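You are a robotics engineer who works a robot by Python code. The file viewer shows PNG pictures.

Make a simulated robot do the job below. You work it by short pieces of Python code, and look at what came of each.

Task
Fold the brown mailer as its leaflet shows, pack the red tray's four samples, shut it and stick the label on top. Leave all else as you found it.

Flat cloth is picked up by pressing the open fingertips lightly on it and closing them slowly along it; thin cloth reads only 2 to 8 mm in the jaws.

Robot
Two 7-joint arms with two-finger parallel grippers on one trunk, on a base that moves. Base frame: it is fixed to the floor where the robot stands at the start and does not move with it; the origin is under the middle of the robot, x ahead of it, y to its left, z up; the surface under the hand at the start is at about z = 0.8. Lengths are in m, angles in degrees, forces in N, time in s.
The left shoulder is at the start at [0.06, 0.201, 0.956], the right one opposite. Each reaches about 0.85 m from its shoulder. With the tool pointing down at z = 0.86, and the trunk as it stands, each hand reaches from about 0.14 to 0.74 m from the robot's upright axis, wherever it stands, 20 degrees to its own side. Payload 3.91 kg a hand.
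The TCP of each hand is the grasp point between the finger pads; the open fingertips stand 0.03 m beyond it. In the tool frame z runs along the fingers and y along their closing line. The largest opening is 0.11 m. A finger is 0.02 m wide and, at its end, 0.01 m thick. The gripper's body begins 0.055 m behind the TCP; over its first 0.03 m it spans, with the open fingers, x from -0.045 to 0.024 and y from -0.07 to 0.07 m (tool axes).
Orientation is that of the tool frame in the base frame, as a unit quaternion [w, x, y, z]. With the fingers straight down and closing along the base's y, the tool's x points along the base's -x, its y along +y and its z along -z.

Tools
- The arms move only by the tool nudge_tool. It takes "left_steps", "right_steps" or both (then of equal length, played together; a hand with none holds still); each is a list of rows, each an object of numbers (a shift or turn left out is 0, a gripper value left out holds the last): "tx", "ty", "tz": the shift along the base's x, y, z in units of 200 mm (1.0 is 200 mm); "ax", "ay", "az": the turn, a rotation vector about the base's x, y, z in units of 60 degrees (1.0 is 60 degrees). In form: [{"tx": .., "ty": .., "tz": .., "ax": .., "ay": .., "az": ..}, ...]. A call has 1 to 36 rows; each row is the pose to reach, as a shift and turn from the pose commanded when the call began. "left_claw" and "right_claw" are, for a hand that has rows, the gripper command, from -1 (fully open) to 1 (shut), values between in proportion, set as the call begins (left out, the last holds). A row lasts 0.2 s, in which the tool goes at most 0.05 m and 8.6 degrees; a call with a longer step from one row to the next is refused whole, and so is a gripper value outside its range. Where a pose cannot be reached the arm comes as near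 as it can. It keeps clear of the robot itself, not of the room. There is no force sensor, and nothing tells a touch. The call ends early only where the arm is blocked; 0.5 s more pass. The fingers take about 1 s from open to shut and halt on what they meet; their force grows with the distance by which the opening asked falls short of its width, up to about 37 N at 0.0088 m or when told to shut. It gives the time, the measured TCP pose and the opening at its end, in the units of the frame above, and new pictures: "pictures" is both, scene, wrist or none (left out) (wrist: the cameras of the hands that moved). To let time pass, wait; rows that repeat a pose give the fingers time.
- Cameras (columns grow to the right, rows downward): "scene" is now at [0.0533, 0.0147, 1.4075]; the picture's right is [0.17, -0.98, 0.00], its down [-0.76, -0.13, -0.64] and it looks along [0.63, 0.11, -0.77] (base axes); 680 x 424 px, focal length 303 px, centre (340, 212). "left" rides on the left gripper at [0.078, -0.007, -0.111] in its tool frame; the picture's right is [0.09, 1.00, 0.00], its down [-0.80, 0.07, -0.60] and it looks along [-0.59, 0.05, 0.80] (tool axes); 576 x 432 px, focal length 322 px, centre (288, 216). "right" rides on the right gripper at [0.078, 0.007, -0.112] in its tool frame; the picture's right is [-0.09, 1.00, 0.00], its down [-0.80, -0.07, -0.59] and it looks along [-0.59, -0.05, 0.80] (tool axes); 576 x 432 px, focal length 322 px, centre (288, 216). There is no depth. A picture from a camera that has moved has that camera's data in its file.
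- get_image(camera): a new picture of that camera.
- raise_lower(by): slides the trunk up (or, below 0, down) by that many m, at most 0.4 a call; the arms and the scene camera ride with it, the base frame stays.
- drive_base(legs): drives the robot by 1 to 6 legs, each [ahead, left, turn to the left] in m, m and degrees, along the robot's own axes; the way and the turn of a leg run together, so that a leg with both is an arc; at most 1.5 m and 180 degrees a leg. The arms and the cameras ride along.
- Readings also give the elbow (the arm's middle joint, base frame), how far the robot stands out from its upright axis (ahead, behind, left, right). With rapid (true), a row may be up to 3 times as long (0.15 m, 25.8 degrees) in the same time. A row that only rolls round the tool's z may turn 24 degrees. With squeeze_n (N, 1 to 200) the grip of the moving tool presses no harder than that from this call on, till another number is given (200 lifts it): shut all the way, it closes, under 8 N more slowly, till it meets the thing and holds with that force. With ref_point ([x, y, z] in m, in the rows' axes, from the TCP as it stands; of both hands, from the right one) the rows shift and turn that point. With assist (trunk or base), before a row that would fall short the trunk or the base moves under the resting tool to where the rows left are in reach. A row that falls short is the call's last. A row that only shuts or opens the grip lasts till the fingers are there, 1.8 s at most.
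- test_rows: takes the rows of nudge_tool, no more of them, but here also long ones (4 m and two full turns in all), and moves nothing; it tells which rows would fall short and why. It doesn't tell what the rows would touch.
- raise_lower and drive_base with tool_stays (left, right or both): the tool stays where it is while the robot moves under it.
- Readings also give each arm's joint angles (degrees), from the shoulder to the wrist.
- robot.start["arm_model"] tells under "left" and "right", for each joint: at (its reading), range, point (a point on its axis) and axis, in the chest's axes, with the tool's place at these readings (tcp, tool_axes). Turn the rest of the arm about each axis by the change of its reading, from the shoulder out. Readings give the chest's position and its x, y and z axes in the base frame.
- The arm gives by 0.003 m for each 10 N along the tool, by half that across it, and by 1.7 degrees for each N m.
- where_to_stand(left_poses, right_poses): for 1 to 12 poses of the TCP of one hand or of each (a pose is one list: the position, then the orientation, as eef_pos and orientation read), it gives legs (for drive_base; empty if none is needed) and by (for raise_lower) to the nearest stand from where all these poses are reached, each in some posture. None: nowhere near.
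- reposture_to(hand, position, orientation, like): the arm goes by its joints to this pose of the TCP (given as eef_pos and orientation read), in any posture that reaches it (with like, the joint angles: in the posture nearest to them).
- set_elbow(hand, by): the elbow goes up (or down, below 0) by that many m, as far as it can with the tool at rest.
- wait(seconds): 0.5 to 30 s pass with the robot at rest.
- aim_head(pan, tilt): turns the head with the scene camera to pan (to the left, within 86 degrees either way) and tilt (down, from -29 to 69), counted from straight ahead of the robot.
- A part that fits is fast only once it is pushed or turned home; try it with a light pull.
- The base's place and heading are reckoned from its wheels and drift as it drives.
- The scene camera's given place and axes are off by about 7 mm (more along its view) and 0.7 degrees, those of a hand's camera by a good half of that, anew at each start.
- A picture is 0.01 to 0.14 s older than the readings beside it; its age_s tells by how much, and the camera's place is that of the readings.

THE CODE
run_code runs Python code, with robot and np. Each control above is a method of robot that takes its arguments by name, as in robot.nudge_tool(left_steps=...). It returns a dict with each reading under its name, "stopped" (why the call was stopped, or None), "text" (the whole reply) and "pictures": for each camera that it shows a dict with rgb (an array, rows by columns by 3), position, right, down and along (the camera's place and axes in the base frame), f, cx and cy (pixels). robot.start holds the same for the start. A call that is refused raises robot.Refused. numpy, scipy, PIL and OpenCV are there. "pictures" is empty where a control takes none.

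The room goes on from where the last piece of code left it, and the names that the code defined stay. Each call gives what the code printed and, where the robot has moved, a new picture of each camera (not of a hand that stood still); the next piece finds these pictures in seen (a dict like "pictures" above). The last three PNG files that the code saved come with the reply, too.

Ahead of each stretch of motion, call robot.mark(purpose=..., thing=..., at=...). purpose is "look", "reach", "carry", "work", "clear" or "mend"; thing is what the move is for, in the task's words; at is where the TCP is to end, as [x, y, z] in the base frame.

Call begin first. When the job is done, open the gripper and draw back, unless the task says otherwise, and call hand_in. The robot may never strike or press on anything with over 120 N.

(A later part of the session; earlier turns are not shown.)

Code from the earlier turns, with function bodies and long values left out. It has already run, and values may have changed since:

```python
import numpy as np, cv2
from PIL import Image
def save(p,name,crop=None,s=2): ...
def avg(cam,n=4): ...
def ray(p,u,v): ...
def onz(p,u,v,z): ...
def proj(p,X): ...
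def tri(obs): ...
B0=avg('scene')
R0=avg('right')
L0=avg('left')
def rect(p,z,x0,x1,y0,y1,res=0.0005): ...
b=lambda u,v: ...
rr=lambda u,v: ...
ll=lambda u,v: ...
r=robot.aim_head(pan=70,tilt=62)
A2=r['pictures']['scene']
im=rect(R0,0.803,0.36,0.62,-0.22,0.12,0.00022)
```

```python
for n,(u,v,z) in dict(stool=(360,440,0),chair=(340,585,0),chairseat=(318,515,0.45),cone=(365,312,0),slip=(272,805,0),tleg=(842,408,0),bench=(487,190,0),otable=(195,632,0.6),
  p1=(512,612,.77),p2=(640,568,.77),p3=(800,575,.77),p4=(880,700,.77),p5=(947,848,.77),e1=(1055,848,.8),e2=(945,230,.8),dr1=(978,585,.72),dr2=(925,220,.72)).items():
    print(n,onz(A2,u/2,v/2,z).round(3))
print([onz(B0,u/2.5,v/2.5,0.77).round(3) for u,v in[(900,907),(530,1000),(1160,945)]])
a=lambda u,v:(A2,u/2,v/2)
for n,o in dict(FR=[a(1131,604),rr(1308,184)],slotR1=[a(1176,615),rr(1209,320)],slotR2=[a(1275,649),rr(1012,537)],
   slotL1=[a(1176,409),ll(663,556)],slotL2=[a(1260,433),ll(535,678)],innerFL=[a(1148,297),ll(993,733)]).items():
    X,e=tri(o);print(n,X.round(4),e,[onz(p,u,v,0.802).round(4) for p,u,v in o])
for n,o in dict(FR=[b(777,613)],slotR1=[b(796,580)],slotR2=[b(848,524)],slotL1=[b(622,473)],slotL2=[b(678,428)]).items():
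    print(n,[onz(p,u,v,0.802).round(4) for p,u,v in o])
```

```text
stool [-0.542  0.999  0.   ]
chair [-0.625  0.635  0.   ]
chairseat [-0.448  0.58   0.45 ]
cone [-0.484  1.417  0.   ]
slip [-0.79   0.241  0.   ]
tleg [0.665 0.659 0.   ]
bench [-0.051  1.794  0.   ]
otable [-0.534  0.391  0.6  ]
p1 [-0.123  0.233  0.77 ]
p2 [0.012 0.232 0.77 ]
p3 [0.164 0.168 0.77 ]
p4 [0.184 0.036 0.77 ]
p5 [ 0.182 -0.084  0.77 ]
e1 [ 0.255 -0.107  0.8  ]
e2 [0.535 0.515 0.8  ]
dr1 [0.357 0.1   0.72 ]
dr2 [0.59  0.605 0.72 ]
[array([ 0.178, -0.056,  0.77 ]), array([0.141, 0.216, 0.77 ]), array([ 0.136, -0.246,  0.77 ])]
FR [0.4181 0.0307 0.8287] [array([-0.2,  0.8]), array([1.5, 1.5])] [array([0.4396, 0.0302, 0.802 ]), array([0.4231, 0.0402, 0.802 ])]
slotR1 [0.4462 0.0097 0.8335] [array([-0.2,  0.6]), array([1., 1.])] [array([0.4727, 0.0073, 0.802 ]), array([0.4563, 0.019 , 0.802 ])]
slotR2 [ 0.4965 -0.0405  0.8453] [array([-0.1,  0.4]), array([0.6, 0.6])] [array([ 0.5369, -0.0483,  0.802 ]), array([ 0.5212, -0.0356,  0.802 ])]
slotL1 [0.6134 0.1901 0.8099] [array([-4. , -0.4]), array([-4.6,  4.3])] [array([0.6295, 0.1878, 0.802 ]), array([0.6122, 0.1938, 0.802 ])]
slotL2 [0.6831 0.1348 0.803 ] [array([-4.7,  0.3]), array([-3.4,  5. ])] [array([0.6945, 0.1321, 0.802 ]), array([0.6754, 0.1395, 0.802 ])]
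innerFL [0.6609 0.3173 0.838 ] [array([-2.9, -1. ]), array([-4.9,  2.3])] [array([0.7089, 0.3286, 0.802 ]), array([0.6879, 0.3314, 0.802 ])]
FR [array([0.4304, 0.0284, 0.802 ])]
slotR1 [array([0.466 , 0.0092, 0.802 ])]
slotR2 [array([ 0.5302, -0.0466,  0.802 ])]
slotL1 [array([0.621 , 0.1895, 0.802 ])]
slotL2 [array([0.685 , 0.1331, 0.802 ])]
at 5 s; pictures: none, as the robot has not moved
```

```python
robot.mark(purpose="reach",thing="brown mailer",at=[0.495,0.033,0.961])
r=robot.drive_base(legs=[[0.0665,0.350,-30]])
print(r['text'])
r=robot.aim_head(pan=0,tilt=52)
ST=r
B1=avg('scene');R1=avg('right');L1=avg('left')
save(B1,'b0.png',(140,40,560,330),4);save(R1,'r0.png',(0,0,576,300),3);save(L1,'l0.png',(0,0,576,300),3)
```

```text
time: 7.0
left_eef_pos: [0.7148, 0.2968, 1.0025]
left_orientation: [-0.001, 0.256, 0.967, 0.0]
left_opening: 0.1098
left_joint angles: [-4.4, 22.7, -0.2, 77.5, -20.1, 81.8, 7.4]
left_elbow: [0.4666, 0.4864, 1.2511]
right_eef_pos: [0.4962, 0.0337, 0.9626]
right_orientation: [0.0, 0.256, 0.967, 0.0]
right_opening: 0.11
right_joint angles: [-23.0, 25.9, 5.1, 92.4, -20.9, 72.7, 36.0]
right_elbow: [0.2, 0.0022, 1.2622]
trunk travel left (down, up): [-0.4, 0.19]
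robot x, y, heading: [0.1539, 0.3152, -29.9]
stands out: [0.543, 0.287, 0.363, 0.322]
chest position: [0.155, 0.3179, 0.9567]
chest axes: [[0.8688, -0.4952, -0.0018], [0.4952, 0.8688, 0.0002], [0.0015, -0.001, 1.0]]
head pan, tilt: [70.0, 62.0]
at 9 s; pictures: scene, right, left, b0.png, r0.png, l0.png
```

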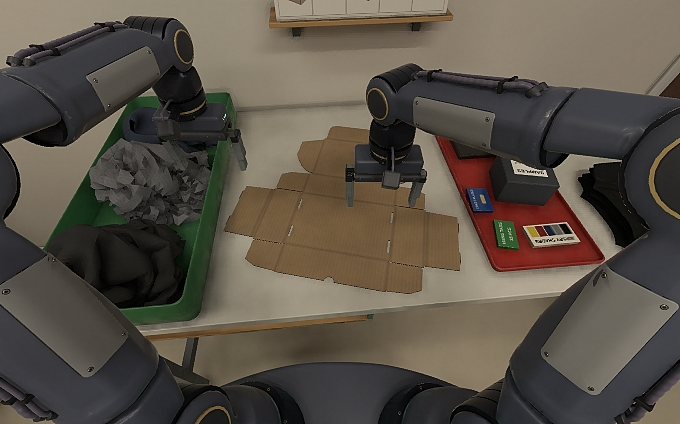

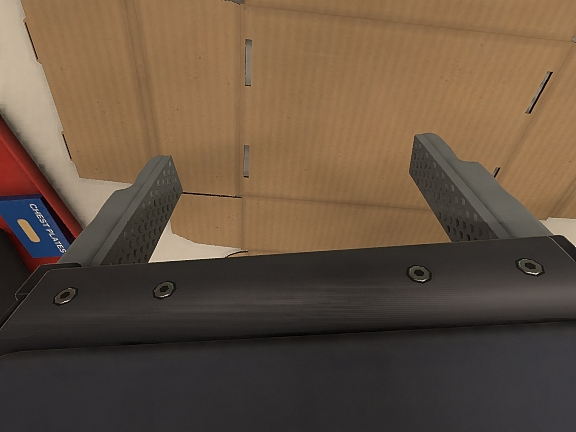

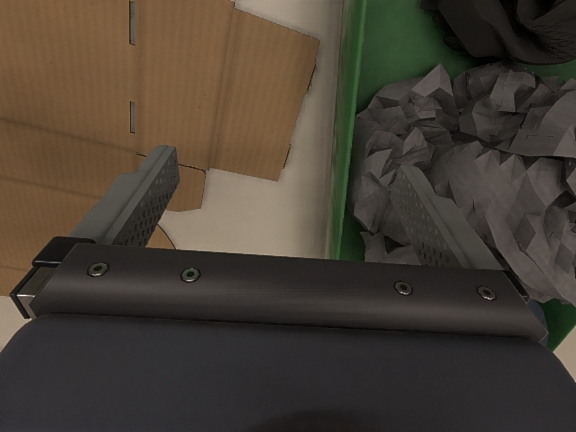

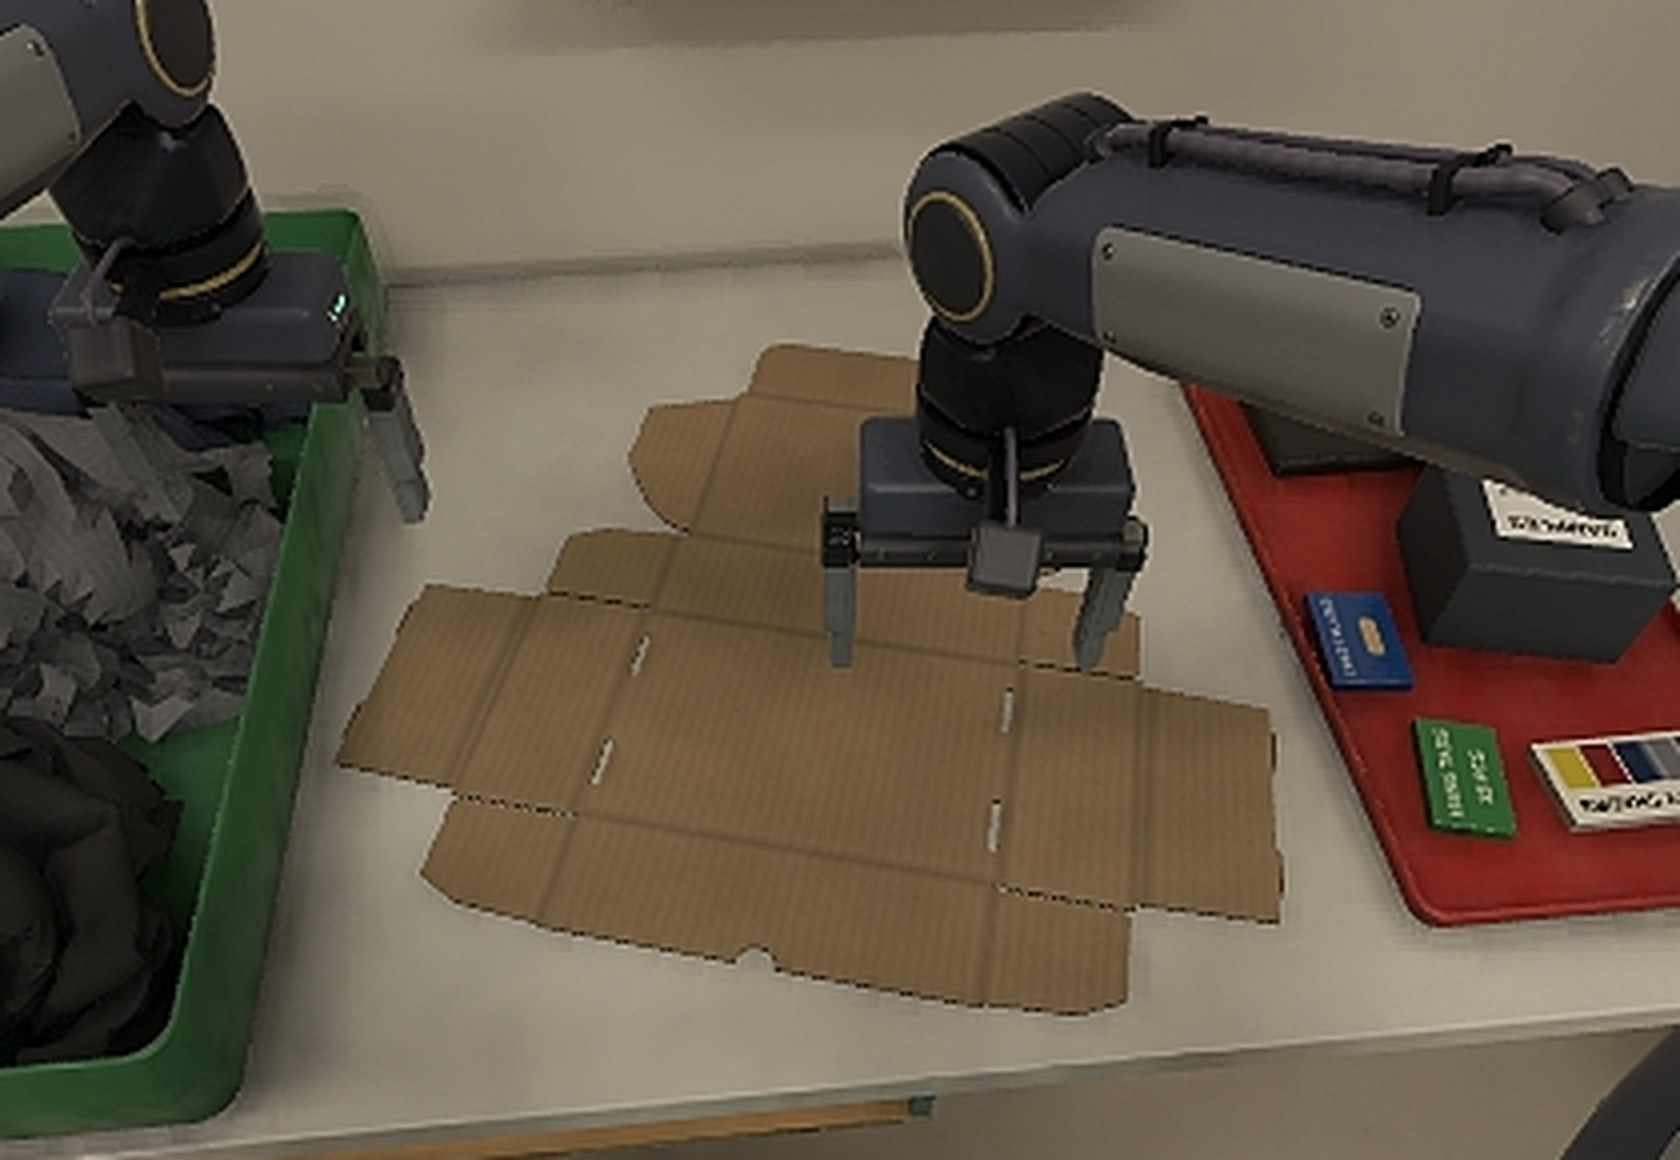

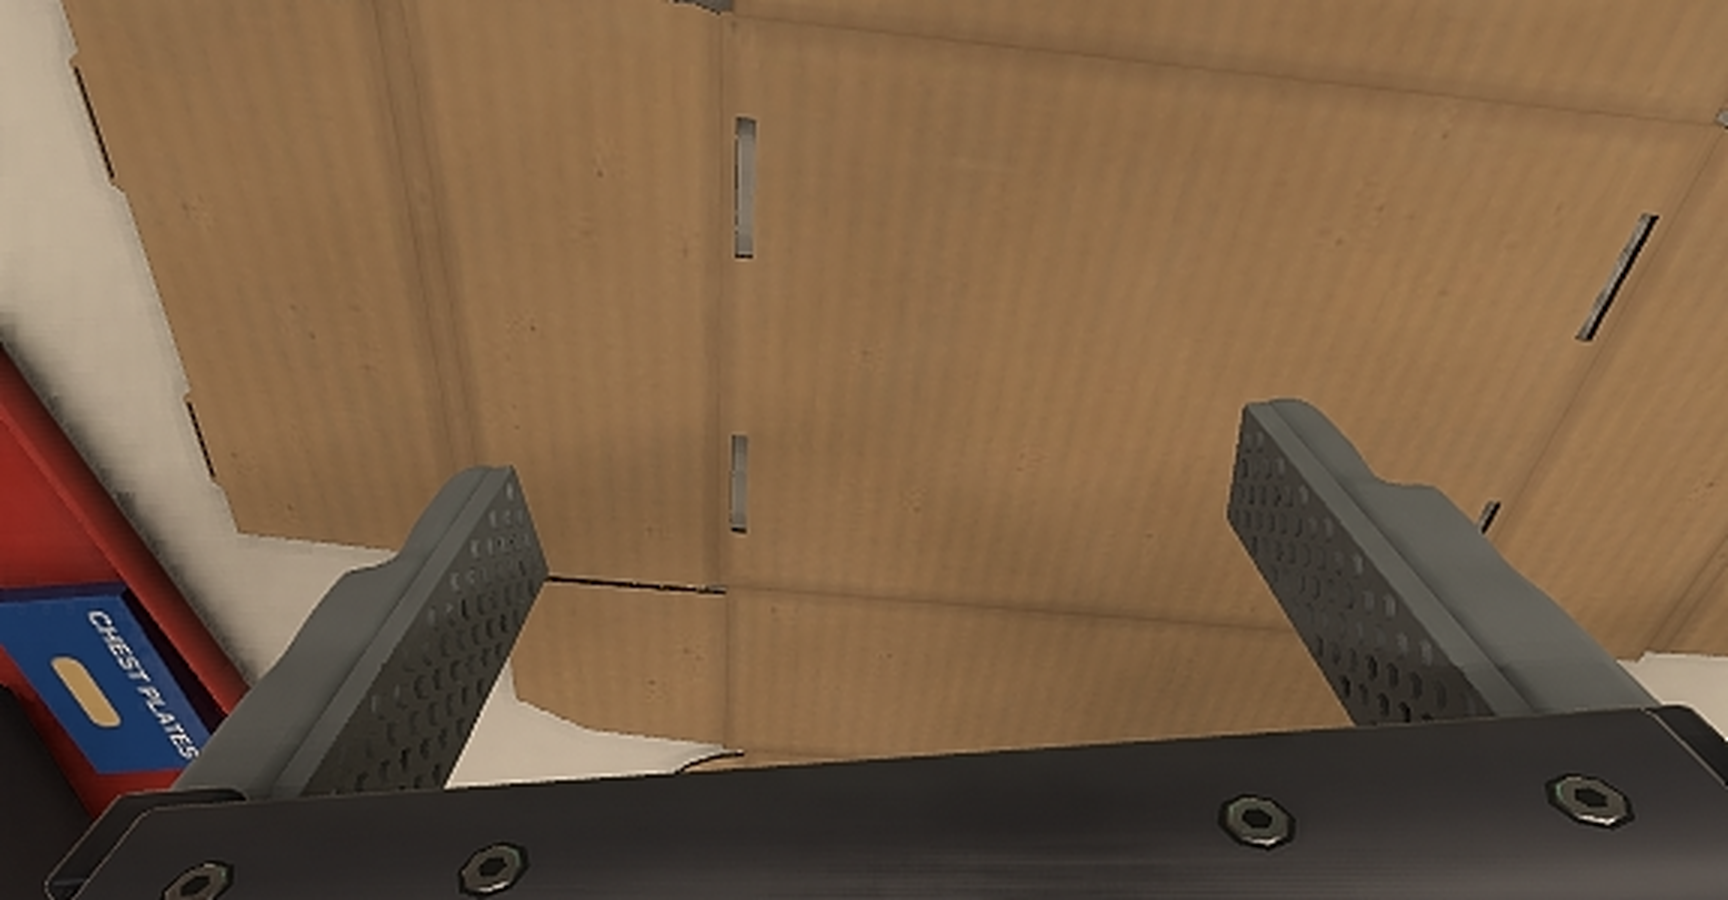

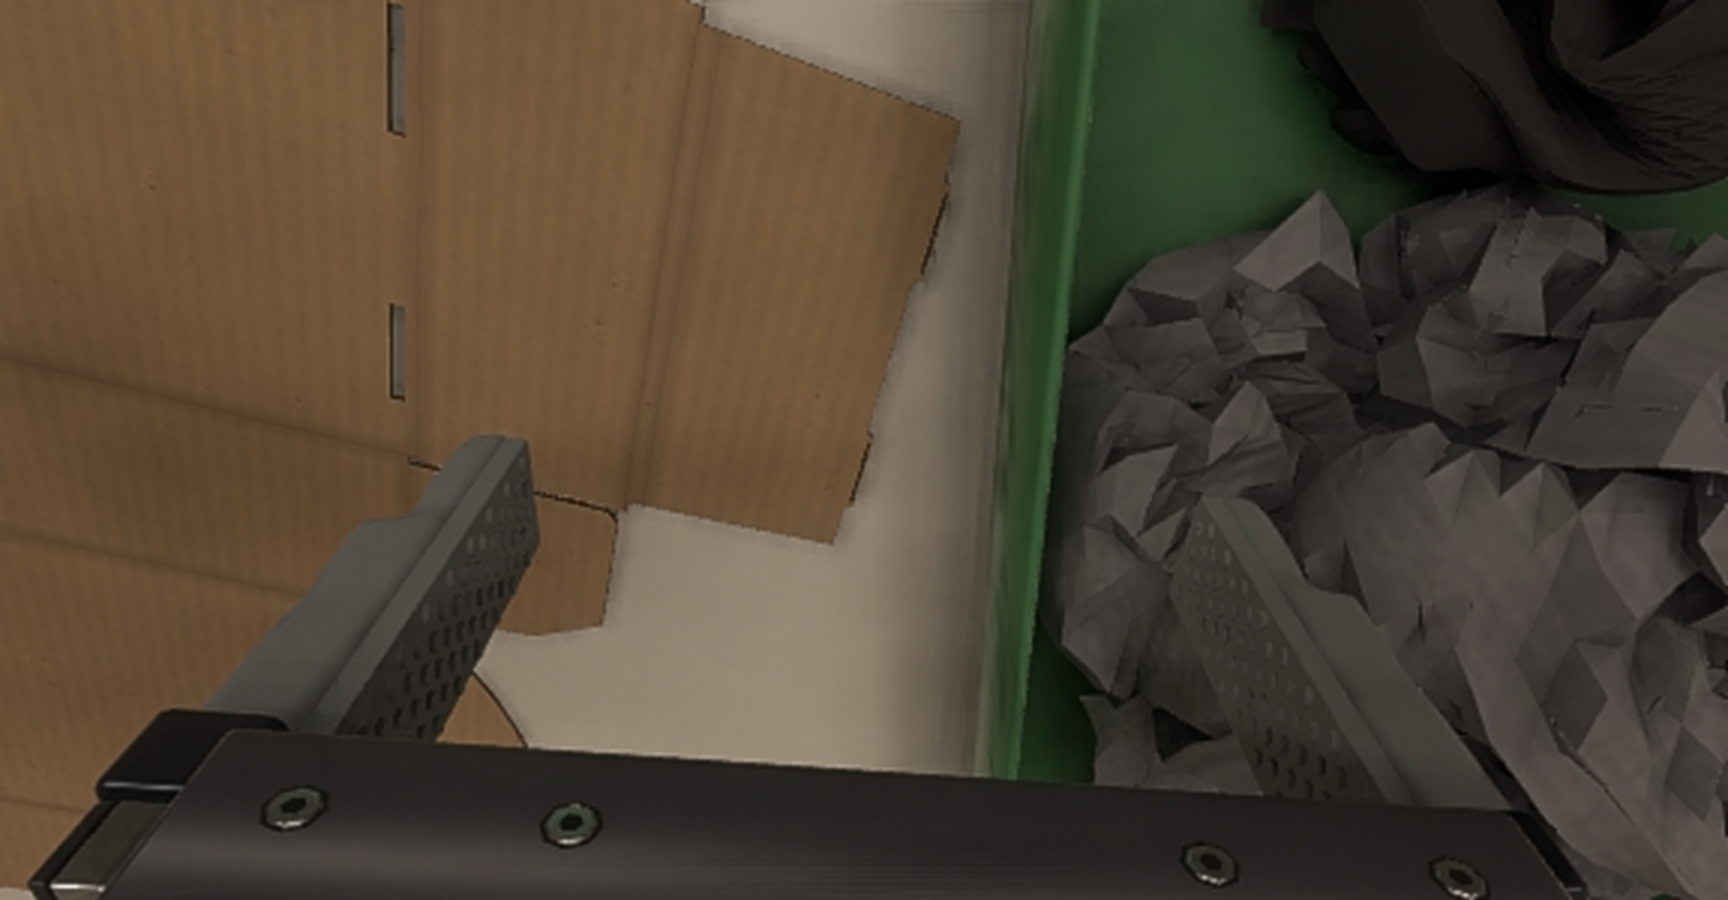

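```python
from scipy.spatial.transform import Rotation as Rot
from scipy.optimize import least_squares
def q2R(q): return Rot.from_quat([q[1],q[2],q[3],q[0]]).as_matrix()
def R2q(R):
    q=Rot.from_matrix(R).as_quat(); return [q[3],q[0],q[1],q[2]]
def corr(p,c):
    R=np.stack([p['right'],p['down'],p['along']],1).astype(float)
    q=dict(p);q['position']=np.array(p['position'])+R@c[:3]
    R2=R@Rot.from_rotvec(c[3:6]).as_matrix()
    q['right'],q['down'],q['along']=R2.T; return q
obs=[]
def add(p,cam,old,s,off,d):
    for k,(u,v) in d.items(): obs.append((p,cam,old,k,np.array([u/s+off[0],v/s+off[1]])))
# key: (feature, side u sign, v sign)
add(B1,0,0,4,(140,40),{('sc',1,-1):(601,761),('sc',1,1):(640,655),('sc',-1,-1):(994,826),('sc',-1,1):(1008,710),('in',1,-1):(337,764),('in',1,1):(427,585),('in',-1,-1):(1279,922),('in',-1,1):(1268,710),
 ('ear',1,-1):(420,873),('ear',-1,-1):(1126,1000),('ear',1,1):(567,537),('ear',-1,1):(1140,617),('notch',1,-1):(735,961),('notch',-1,-1):(775,970)})
add(R1,1,0,3,(0,0),{('so',-1,-1):(746,118),('si',-1,-1):(744,257),('si',-1,1):(740,435),('so',-1,1):(738,532),('so',1,-1):(1650,215),('si',1,-1):(1584,340),('si',1,1):(1493,502),('in',-1,1):(238,532),('ear',-1,1):(517,699),('slit',-1,1):(725,591)})
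add(L1,2,0,3,(0,0),{('so',1,-1):(396,4),('si',1,-1):(397,134),('si',1,1):(398,305),('so',1,1):(398,399),('in',1,-1):(960,121),('in',1,1):(833,544),('ear',1,1):(602,625),('slit',1,1):(409,460)})
add(R0,1,1,3,(0,0),{('so',-1,-1):(1251,271),('si',-1,-1):(1165,369),('si',-1,1):(1043,503),('so',-1,1):(979,573),('in',-1,1):(504,333),('ear',-1,1):(657,612),('slit',-1,-1):(1312,187),('slit',-1,1):(925,612),('so',1,-1):(1704,669)})
add(L0,2,1,3,(0,0),{('so',1,-1):(688,534),('si',1,-1):(637,581),('si',1,1):(556,658),('so',1,1):(515,698),('in',1,-1):(993,733),('ear',1,-1):(980,538),('slit',1,-1):(742,499),('notch',1,-1):(613,95),('notch',-1,-1):(547,30),('slit',1,1):(492,733)})
add(B0,0,1,2.5,(0,0),{('sc',-1,-1):(796,580),('sc',-1,1):(848,524),('sc',1,-1):(622,473),('sc',1,1):(678,428),('in',-1,1):(999,580),('in',-1,-1):(918,693),('in',1,1):(603,360),('in',1,-1):(505,431),('ear',1,-1):(505,495),('ear',-1,1):(960,502)})
add(A2,0,1,2,(0,0),{('sc',-1,-1):(1176,615),('sc',-1,1):(1275,649),('sc',1,-1):(1176,409),('sc',1,1):(1260,433),('in',1,-1):(1148,297),('in',1,1):(1280,331),('in',-1,-1):(1135,783)})
def tp(st,h,pt): return np.array(st[h+'_eef_pos'])+q2R(st[h+'_orientation'])@np.array(pt)
fing=[(R1,1,'right',(1,-1),(512/3,466/3)),(R1,1,'right',(-1,-1),(549/3,572/3)),(R1,1,'right',(1,1),(1247/3,403/3)),(R1,1,'right',(-1,1),(1228/3,517/3)),
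(L1,2,'left',(1,-1),(526/3,440/3)),(L1,2,'left',(-1,-1),(540/3,547/3)),(L1,2,'left',(1,1),(1202/3,497/3)),(L1,2,'left',(-1,1),(1170/3,590/3)),
(B1,0,'right',(1,1),(140+851/4,40+667/4)),(B1,0,'right',(1,-1),(140+1077/4,40+668/4))]
names=['so','si','in','ear','notch','slit']
f0=np.array([[.12,.056],[.12,.026],[.275,.078],[.195,.13],[.012,.15],[.125,.082]])
def unpack(x): return x[:18].reshape(3,6),x[18:22],x[22:25],x[25:37].reshape(6,2),x[37:40]
def res(x):
    C,P,O,F,G=unpack(x);out=[]
    Fd=dict(zip(names,F));Fd['sc']=(Fd['so']+Fd['si'])/2
    ev=np.array([np.cos(P[2]),np.sin(P[2]),0]);eu=np.array([-ev[1],ev[0],0])
    for p,cam,old,k,uv in obs:
        X=np.array([P[0],P[1],P[3]])+eu*Fd[k[0]][0]*k[1]+ev*Fd[k[0]][1]*k[2]
        if old: X=Rot.from_rotvec([0,0,O[2]]).apply(X)+[O[0],O[1],0]
        out+=list((proj(corr(p,C[cam]),X)-uv)/(0.6 if not old else 0.9))
    for p,cam,h,s,uv in fing:
        out+=list((proj(corr(p,C[cam]),tp(ST,h,[G[0]*s[0],G[1]*s[1],G[2]]))-uv)/0.7)
    for i,k in enumerate([1,.6,.6]): out+=list(C[i,:3]/(0.005*k))+list(C[i,3:]/(0.008*k))
    out+=list(O/[.005,.005,.01])+list((G-[.01,.055,.03])/[.001,.0005,.0005])+[(F[0,0]-F[1,0])/1e-4]
    return np.array(out)
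x0=np.r_[np.zeros(18),.577,.072,np.radians(-40),.802,0,0,0,f0.ravel(),.01,.055,.03]
sol=least_squares(res,x0,x_scale=0.01)
C,P,O,F,G=unpack(sol.x);np.set_printoptions(precision=4,suppress=True,linewidth=160)
sd=np.sqrt(np.diag(np.linalg.inv(sol.jac.T@sol.jac)))
print(C,P,np.degrees(P[2]),O,dict(zip(names,F)),G,sd[18:22],np.sqrt(np.mean(sol.fun**2)),sep='\n');print(sol.fun.round(1))
```

```text
[[-0.0003  0.0018  0.0083 -0.0013 -0.0089 -0.0066]
 [ 0.      0.0022  0.0083 -0.0042  0.002   0.0025]
 [ 0.0002  0.0039 -0.0031  0.0053  0.0025 -0.0006]]
[ 0.5717  0.0821 -0.7012  0.802 ]
-40.17643129239122
[-0.0018 -0.0013 -0.0039]
{'so': array([0.1165, 0.0579]), 'si': array([0.1164, 0.0255]), 'in': array([0.273 , 0.0726]), 'ear': array([0.194, 0.133]), 'notch': array([0.0111, 0.1511]), 'slit': array([0.1204, 0.0806])}
[0.0096 0.0553 0.0298]
[0.0006 0.0005 0.0015 0.0013]
0.5957779586467138
[ 0.8  0.3  0.5 -0.   0.4  0.2  0.1  0.6 -1.  -0.8  0.1 -0.   0.1  0.3  0.4  0.4  0.5 -0.1  0.6  0.   0.7  0.2  0.1  0.9 -0.4  0.  -0.  -0.6  0.1  0.5 -0.3
 -0.1  0.   0.8  0.1 -0.1  0.8 -0.1 -0.1 -0.6  1.3  0.   0.4  0.1 -0.2 -0.9 -0.  -0.  -0.2  0.4 -0.4 -0.2 -0.5  0.4 -0.2  0.1 -0.3 -0.1  0.1 -0.2 -0.1 -0.
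  0.3  0.8  0.2  0.5 -0.7 -0.1 -0.1 -1.  -1.  -0.  -0.2 -0.1 -0.8  1.1 -0.8  0.2 -0.3  0.8 -0.9  0.2  1.  -1.9 -0.1 -0.1  1.2 -1.1 -0.3  0.1 -0.3  0.9  0.2
 -0.8 -1.1 -0.6  0.3  0.4  0.7  0.1  0.1 -0.4 -0.8  0.2 -0.8  0.3  0.2  0.3 -0.2  0.3 -0.2 -0.1 -1.4  0.5 -0.6  0.2 -0.5 -0.8  0.2 -0.4 -0.2  0.4 -0.3 -1.
 -0.2 -1.   0.  -0.1 -0.2 -0.   0.5 -0.4  0.5 -0.3 -0.1 -0.6  0.8 -0.4  0.  -0.5 -0.5  0.2  0.2  0.3  0.   0.5 -0.4 -0.9  0.2 -0.4  0.3  1.4  0.2  0.4 -0.1
  0.7 -0.1  0.4  1.7 -0.2 -1.1 -0.8  0.   0.7  2.8 -0.9  0.4  0.5  0.1  1.3 -1.   1.1  0.5 -0.1 -0.4 -0.3 -0.4 -0.4  0.6 -0.4  0.1]
at 9 s; pictures: none, as the robot has not moved
```

```python
CAL={'scene':C[0].copy(),'right':C[1].copy(),'left':C[2].copy()}
def cal(p,cam): return corr(p,CAL[cam])
def snap(cam,n=3): return cal(avg(cam,n),cam)
# box frame: a = toward the back (v), b = to the left (u), z up from table
BOX=dict(o=np.array([0.5717,0.0821,0.800]),psi=np.radians(-40.18))
def BR(): return Rot.from_rotvec([0,0,BOX['psi']]).as_matrix()
def W(p): return np.asarray(p,float)@BR().T+BOX['o']
def Bx(X): return (np.asarray(X,float)-BOX['o'])@BR()
def rectB(p,z,a0,a1,b0,b1,res=0.0005,grid=0.02):
    As=np.arange(a1,a0,-res);Bs=np.arange(b1,b0,-res)
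    A,Bm=np.meshgrid(As,Bs,indexing='ij')
    uv=(proj(p,W(np.stack([A,Bm,np.full_like(A,z)],-1)))-0.5).astype(np.float32)
    im=cv2.remap(p['rgb'],uv[...,0],uv[...,1],cv2.INTER_CUBIC).copy()
    if grid:
        for a in np.arange(np.ceil(a0/grid)*grid,a1,grid):
            y=int(round((a1-a)/res));cv2.line(im,(0,y),(12,y),(0,255,255),1);cv2.putText(im,'%d'%round(a*1000),(14,y+4),0,0.4,(0,255,255),1)
            for b_ in np.arange(np.ceil(b0/grid)*grid,b1,grid):
                cv2.circle(im,(int(round((b1-b_)/res)),y),1,(0,255,255),-1)
        for b_ in np.arange(np.ceil(b0/grid)*grid,b1,grid):
            x=int(round((b1-b_)/res));cv2.line(im,(x,0),(x,10),(0,255,255),1);cv2.putText(im,'%d'%round(b_*1000),(x-14,22),0,0.35,(0,255,255),1)
    return im
Image.fromarray(rectB(cal(B1,'scene'),0.002,-0.26,0.42,-0.4,0.4,0.0005)).save('t1.png')
Image.fromarray(rectB(cal(R1,'right'),0.002,-0.1,0.18,-0.3,0.15,0.00028)).save('t2.png')
Image.fromarray(rectB(cal(L1,'left'),0.002,-0.1,0.25,0.0,0.4,0.00028)).save('t3.png')
```

```text
at 9 s; pictures: t1.png, t2.png, t3.png
```

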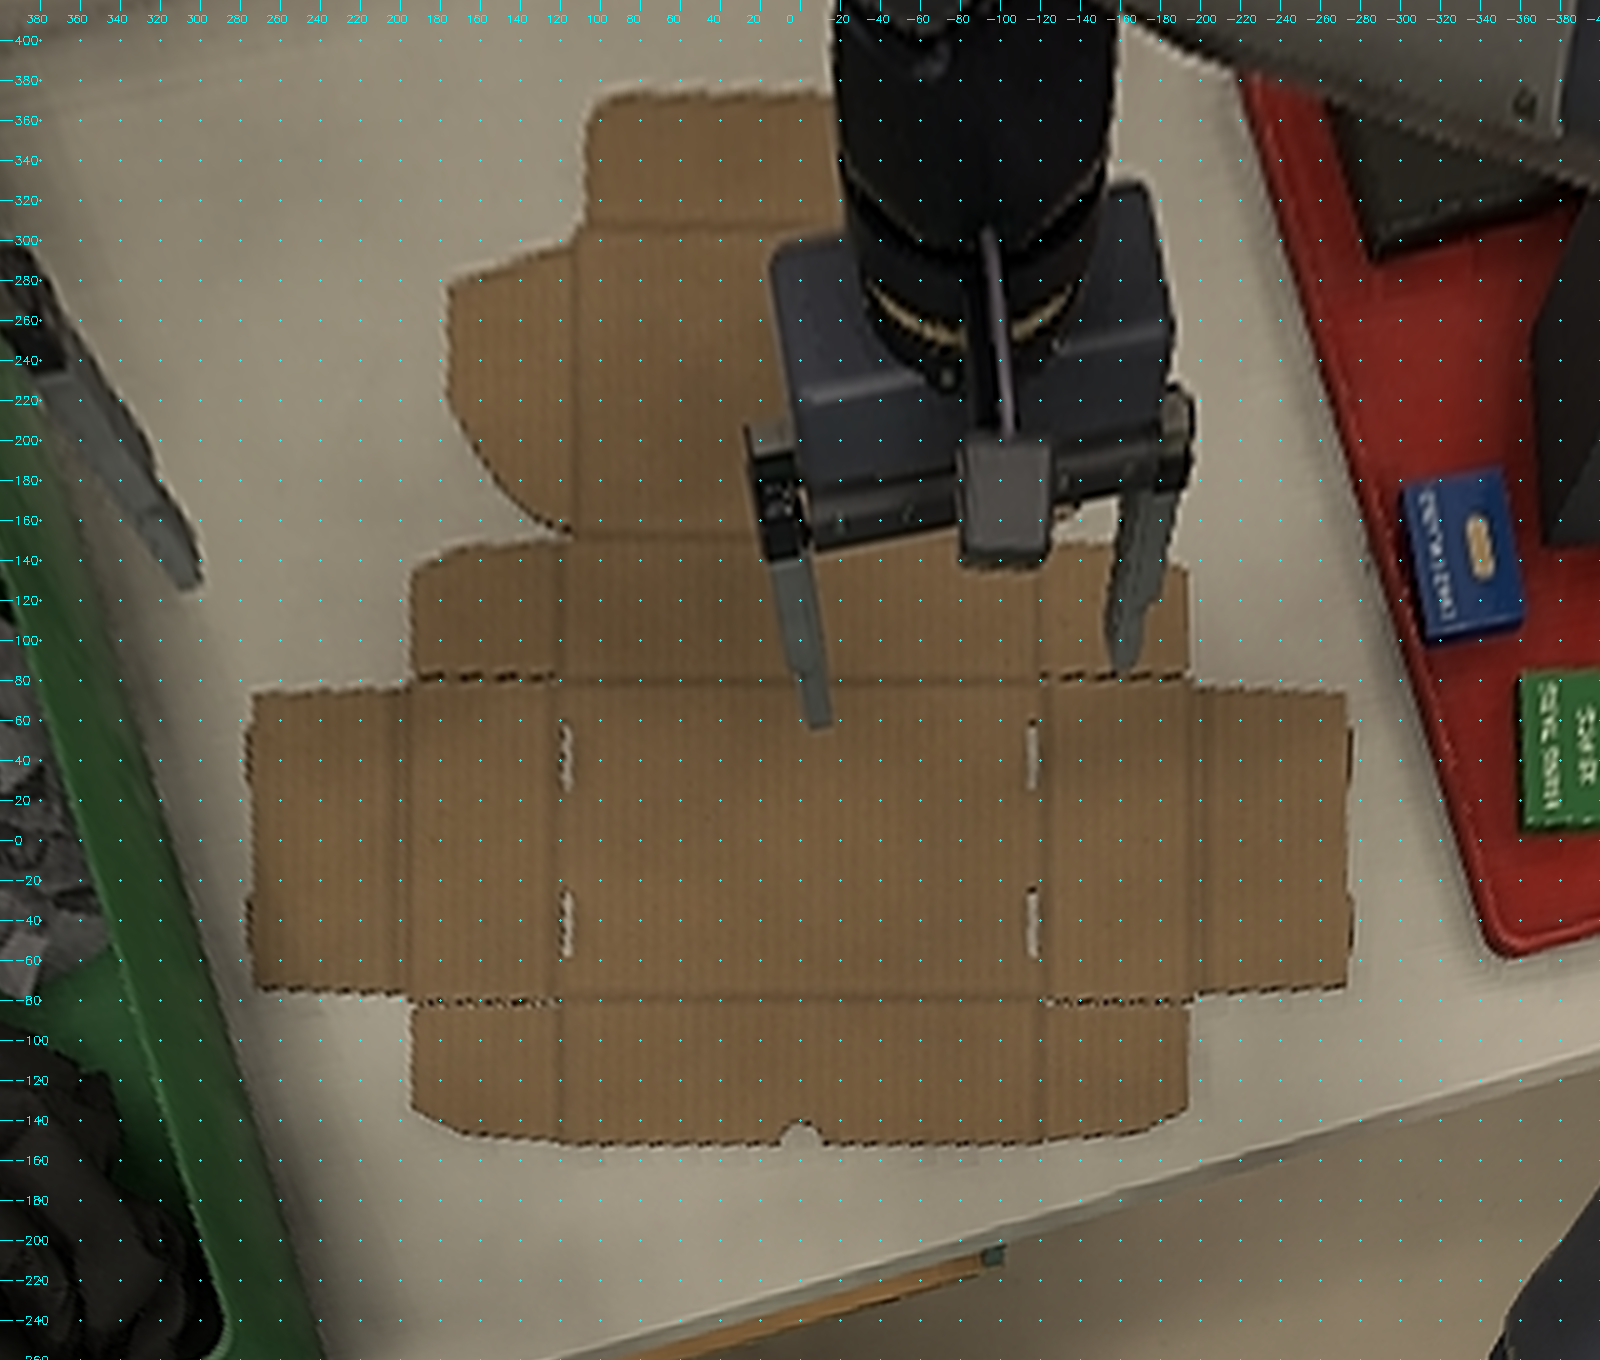

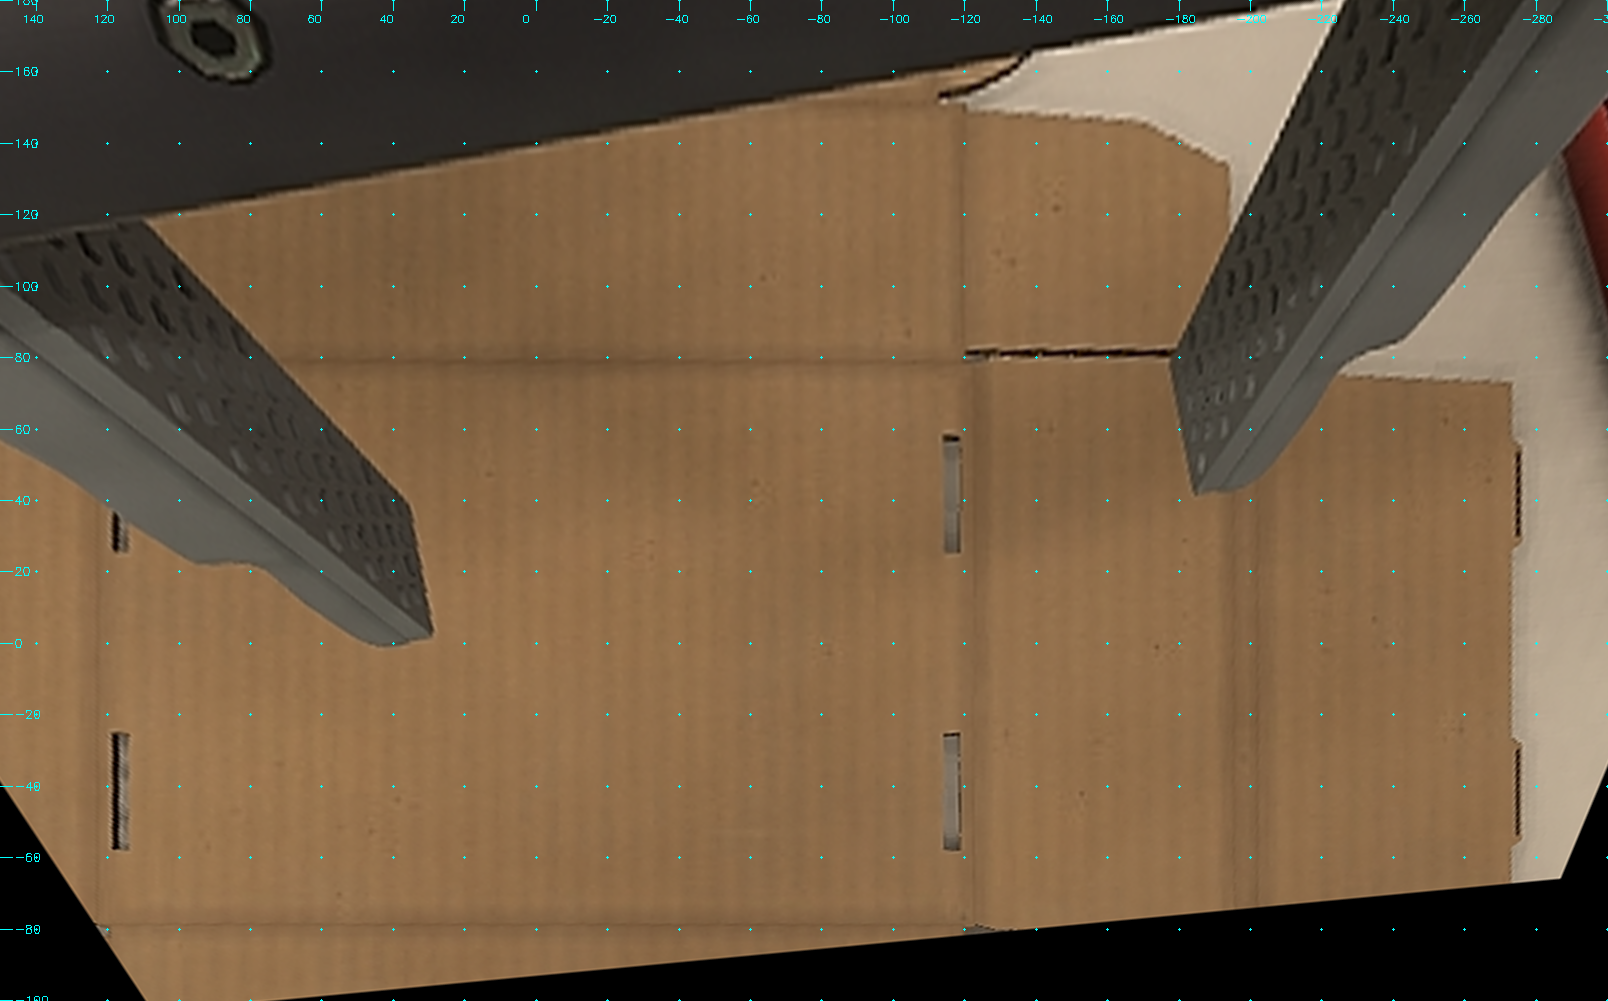

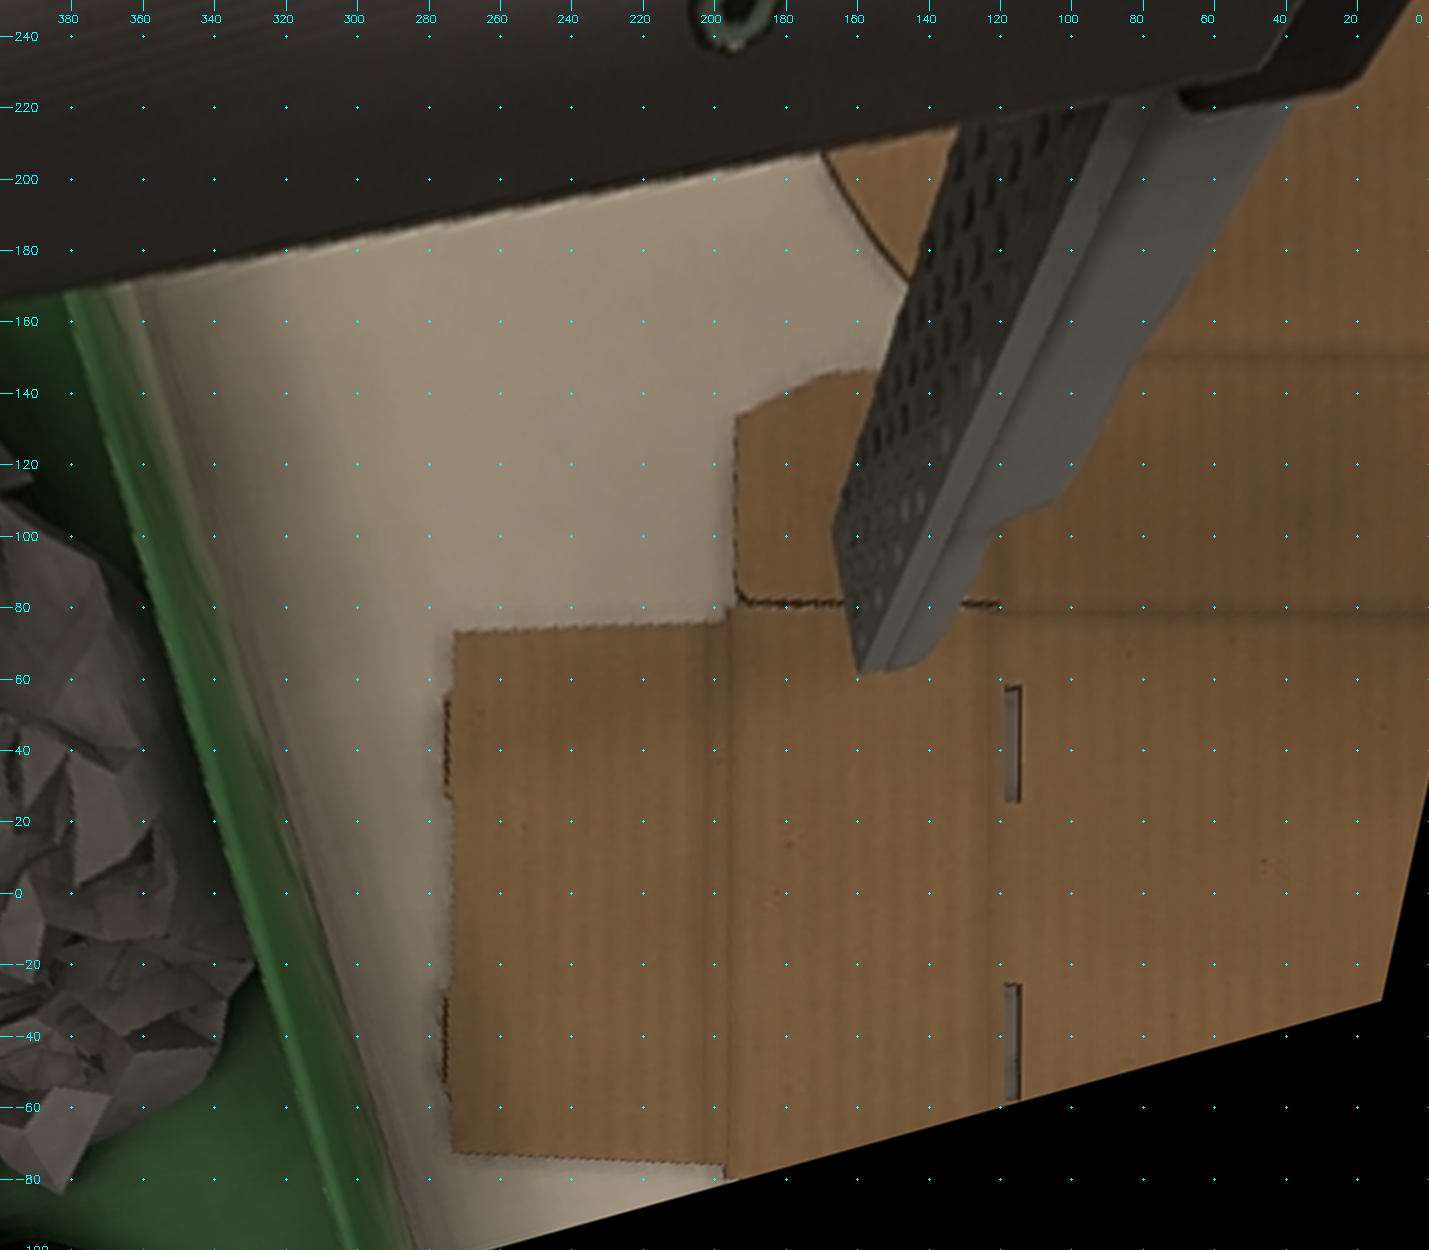

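```python
from scipy.spatial.transform import Slerp
def meas(st,h): return np.array(st[h+'_eef_pos']),q2R(st[h+'_orientation'])
CMD={h:meas(ST,h) for h in('left','right')}
R_DOWN=np.diag([-1.,1,-1])
def rv(ax,deg): 
    v={'a':[1,0,0],'b':[0,1,0],'z':[0,0,1]}[ax] if isinstance(ax,str) else np.array(ax,float)/np.linalg.norm(ax)
    return Rot.from_rotvec(np.radians(deg)*np.array(v,float)).as_matrix()
def ori(yaw=0,fwd=0,left=0):
    """box-frame orientation; fwd: fingers point toward +a, left: fingers point toward +b"""
    return rv('a',left)@rv('b',-fwd)@rv('z',yaw)@R_DOWN
TIP=np.array([0,0,0.03])
def pose(p,R,pt=TIP):
    Rw=BR()@R; return (W(p)-Rw@np.array(pt,float),Rw)
def boxof(P,pt=TIP): return Bx(P[0]+P[1]@np.array(pt,float)),BR().T@P[1]
def ang(R1,R2): return np.degrees(Rot.from_matrix(R2@R1.T).magnitude())
def dense(ps,blend=0.0,n=40):
    out=[ps[0]]
    for A,B in zip(ps[:-1],ps[1:]):
        d=Rot.from_matrix(B[1]@A[1].T).as_rotvec()
        m=max(2,int(max(np.linalg.norm(B[0]-A[0])/0.001,np.degrees(np.linalg.norm(d))/0.25)))
        for t in np.linspace(0,1,m+1)[1:]: out.append((A[0]+(B[0]-A[0])*t,Rot.from_rotvec(d*t).as_matrix()@A[1]))
    if blend>0:
        P=np.array([o[0] for o in out]);k=int(blend/0.001);Q=P.copy()
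        for i in range(len(P)):
            w=min(k,i,len(P)-1-i);Q[i]=P[i-w:i+w+1].mean(0)
        out=[(q,o[1]) for q,o in zip(Q,out)]
    return out
def rows_of(h,wps,v=0.04,w=7.5,blend=0.0,n=None,ease=0.25,start=None):
    D=dense([start or CMD[h]]+list(wps),blend)
    P=np.array([d[0] for d in D]);Rs=Rot.from_matrix(np.array([d[1] for d in D]))
    c=np.maximum(np.linalg.norm(np.diff(P,axis=0),axis=1)/v,np.degrees((Rs[1:]*Rs[:-1].inv()).magnitude())/w)+1e-9
    s=np.r_[0,np.cumsum(c)]
    need=max(1,int(np.ceil(s[-1]/(1-ease*0.6))))
    if n is None: n=need
    t=(np.arange(200*n)+.5)/(200*n)
    vel=np.minimum(1,0.4+0.6*np.minimum(t,1-t)/max(ease,1e-6));u=np.cumsum(vel);u=u/u[-1]*s[-1]
    u=np.minimum(u[199::200],s[-1])
    Pp=np.stack([np.interp(u,s,P[:,i]) for i in range(3)],1);Rr=Slerp(s,Rs)(u).as_matrix()
    return [(p,R) for p,R in zip(Pp,Rr)]
def steps(h,rows,base=None):
    p0,R0=base or CMD[h];out=[]
    for p,R in rows:
        d=(p-p0)/0.2;a=np.degrees(Rot.from_matrix(R@R0.T).as_rotvec())/60
        out.append(dict(tx=float(d[0]),ty=float(d[1]),tz=float(d[2]),ax=float(a[0]),ay=float(a[1]),az=float(a[2])))
    return out
def claw(op): return float(np.clip(1-2*op/0.11,-1,1))
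def both(Lw,Rw,**k):
    n=max(len(rows_of('left',Lw,**k)),len(rows_of('right',Rw,**k)))
    return rows_of('left',Lw,n=n,**k),rows_of('right',Rw,n=n,**k)
def test(left=None,right=None):
    kw={}
    for h,rw in(('left',left),('right',right)):
        if rw:
            if len(rw)>36: rw=[rw[int(i)] for i in np.linspace(0,len(rw)-1,36)]
            kw[h+'_steps']=steps(h,rw)
    print(robot.test_rows(**kw)['text'])
def show(h):
    m=meas(ST,h);p,R=boxof(m);pc,Rc=boxof(CMD[h])
    print(h,'tip',(p*1000).round(1),'err mm',((p-pc)*1000).round(1),'rot err',np.degrees(Rot.from_matrix(R@Rc.T).as_rotvec()).round(1),'open',ST[h+'_opening'],'j',ST[h+'_joint angles'],'elbow',(Bx(ST[h+'_elbow'])*1000).round())
def go(left=None,right=None,lo=None,ro=None,quiet=False,**kw0):
    global ST
    n=max(len(left or []),len(right or []))
    if left: left=list(left)+[left[-1]]*(n-len(left))
    if right: right=list(right)+[right[-1]]*(n-len(right))
    for i in range(0,n,36):
        kw=dict(kw0)
        for h,rw,op in(('left',left,lo),('right',right,ro)):
            if rw:
                kw[h+'_steps']=steps(h,rw[i:i+36])
                if op is not None: kw[h+'_claw']=claw(op)
        ST=robot.nudge_tool(**kw)
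        for h,rw in(('left',left),('right',right)):
            if rw: CMD[h]=rw[i:i+36][-1]
        if ST['stopped']:
            print('STOPPED',ST['text']);break
    extra=[l for l in ST['text'].split('\n') if not l.startswith(('time','left_','right_','trunk t','robot x','stands','chest','head'))]
    if extra: print(extra)
    if not quiet:
        print('t',ST['time'],'rows',n)
        for h,rw in(('left',left),('right',right)): show(h)
    return not ST['stopped']
def mark(purpose,thing,P): robot.mark(purpose=purpose,thing=thing,at=[round(float(x),4) for x in P[0]])
HPT=[0.01,0,0.03]
HL=lambda z:pose([-0.012,0.06,z],ori(0,20),HPT)
PADF=[0,0.055,0.03]
FW=lambda a,z,t=1.8:pose([a,-0.095,z],ori(90,t),PADF)
Lw=[pose([-0.02,0.12,0.13],ori(0,8),HPT),HL(0.07),HL(0.012)]
Rw=[FW(-0.158,0.07),FW(-0.158,0.012)]
l,r_=both(Lw,Rw,blend=0.03);print(len(l));test(l,r_)
```

```text
14
every row is in reach
at 9 s; pictures: scene
```

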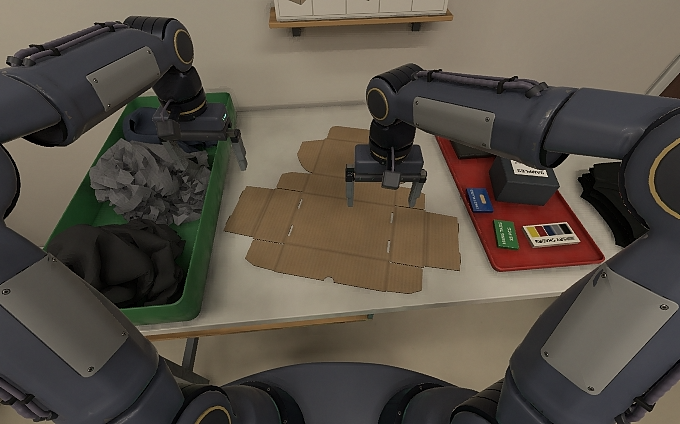

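```python
mark("reach","brown mailer: floor and front wall",Rw[-1])
go(l,r_,lo=0.07,ro=0.11)
B2=snap('scene');R2=snap('right');L2=snap('left')
Image.fromarray(rectB(R2,0.002,-0.2,0.05,-0.22,0.1,0.00025,0.01)).save('t2.png')
Image.fromarray(rectB(L2,0.002,-0.17,0.05,-0.08,0.2,0.00025,0.01)).save('t3.png')
```

```text
["left joints allow a turn about the tool's z of: [230.0, -220.0]", "right joints allow a turn about the tool's z of: [280.0, -170.0]"]
t 12.7 rows 14
left tip [-4.2 59.  14.5] err mm [-1.6 -1.  -0.9] rot err [-0.   0.4 -0.1] open 0.0698 j [-25.4, 33.6, -3.2, 108.9, -41.1, 31.6, 43.2] elbow [-290.  171.  447.]
right tip [-103.7  -98.6   16. ] err mm [-0.6 -3.6  2.3] rot err [-0.3  0.   0.1] open 0.11 j [-14.7, 27.7, 15.6, 118.5, -35.2, 49.4, -24.0] elbow [-217. -313.  453.]
at 13 s; pictures: scene, right, left, t2.png, t3.png
```

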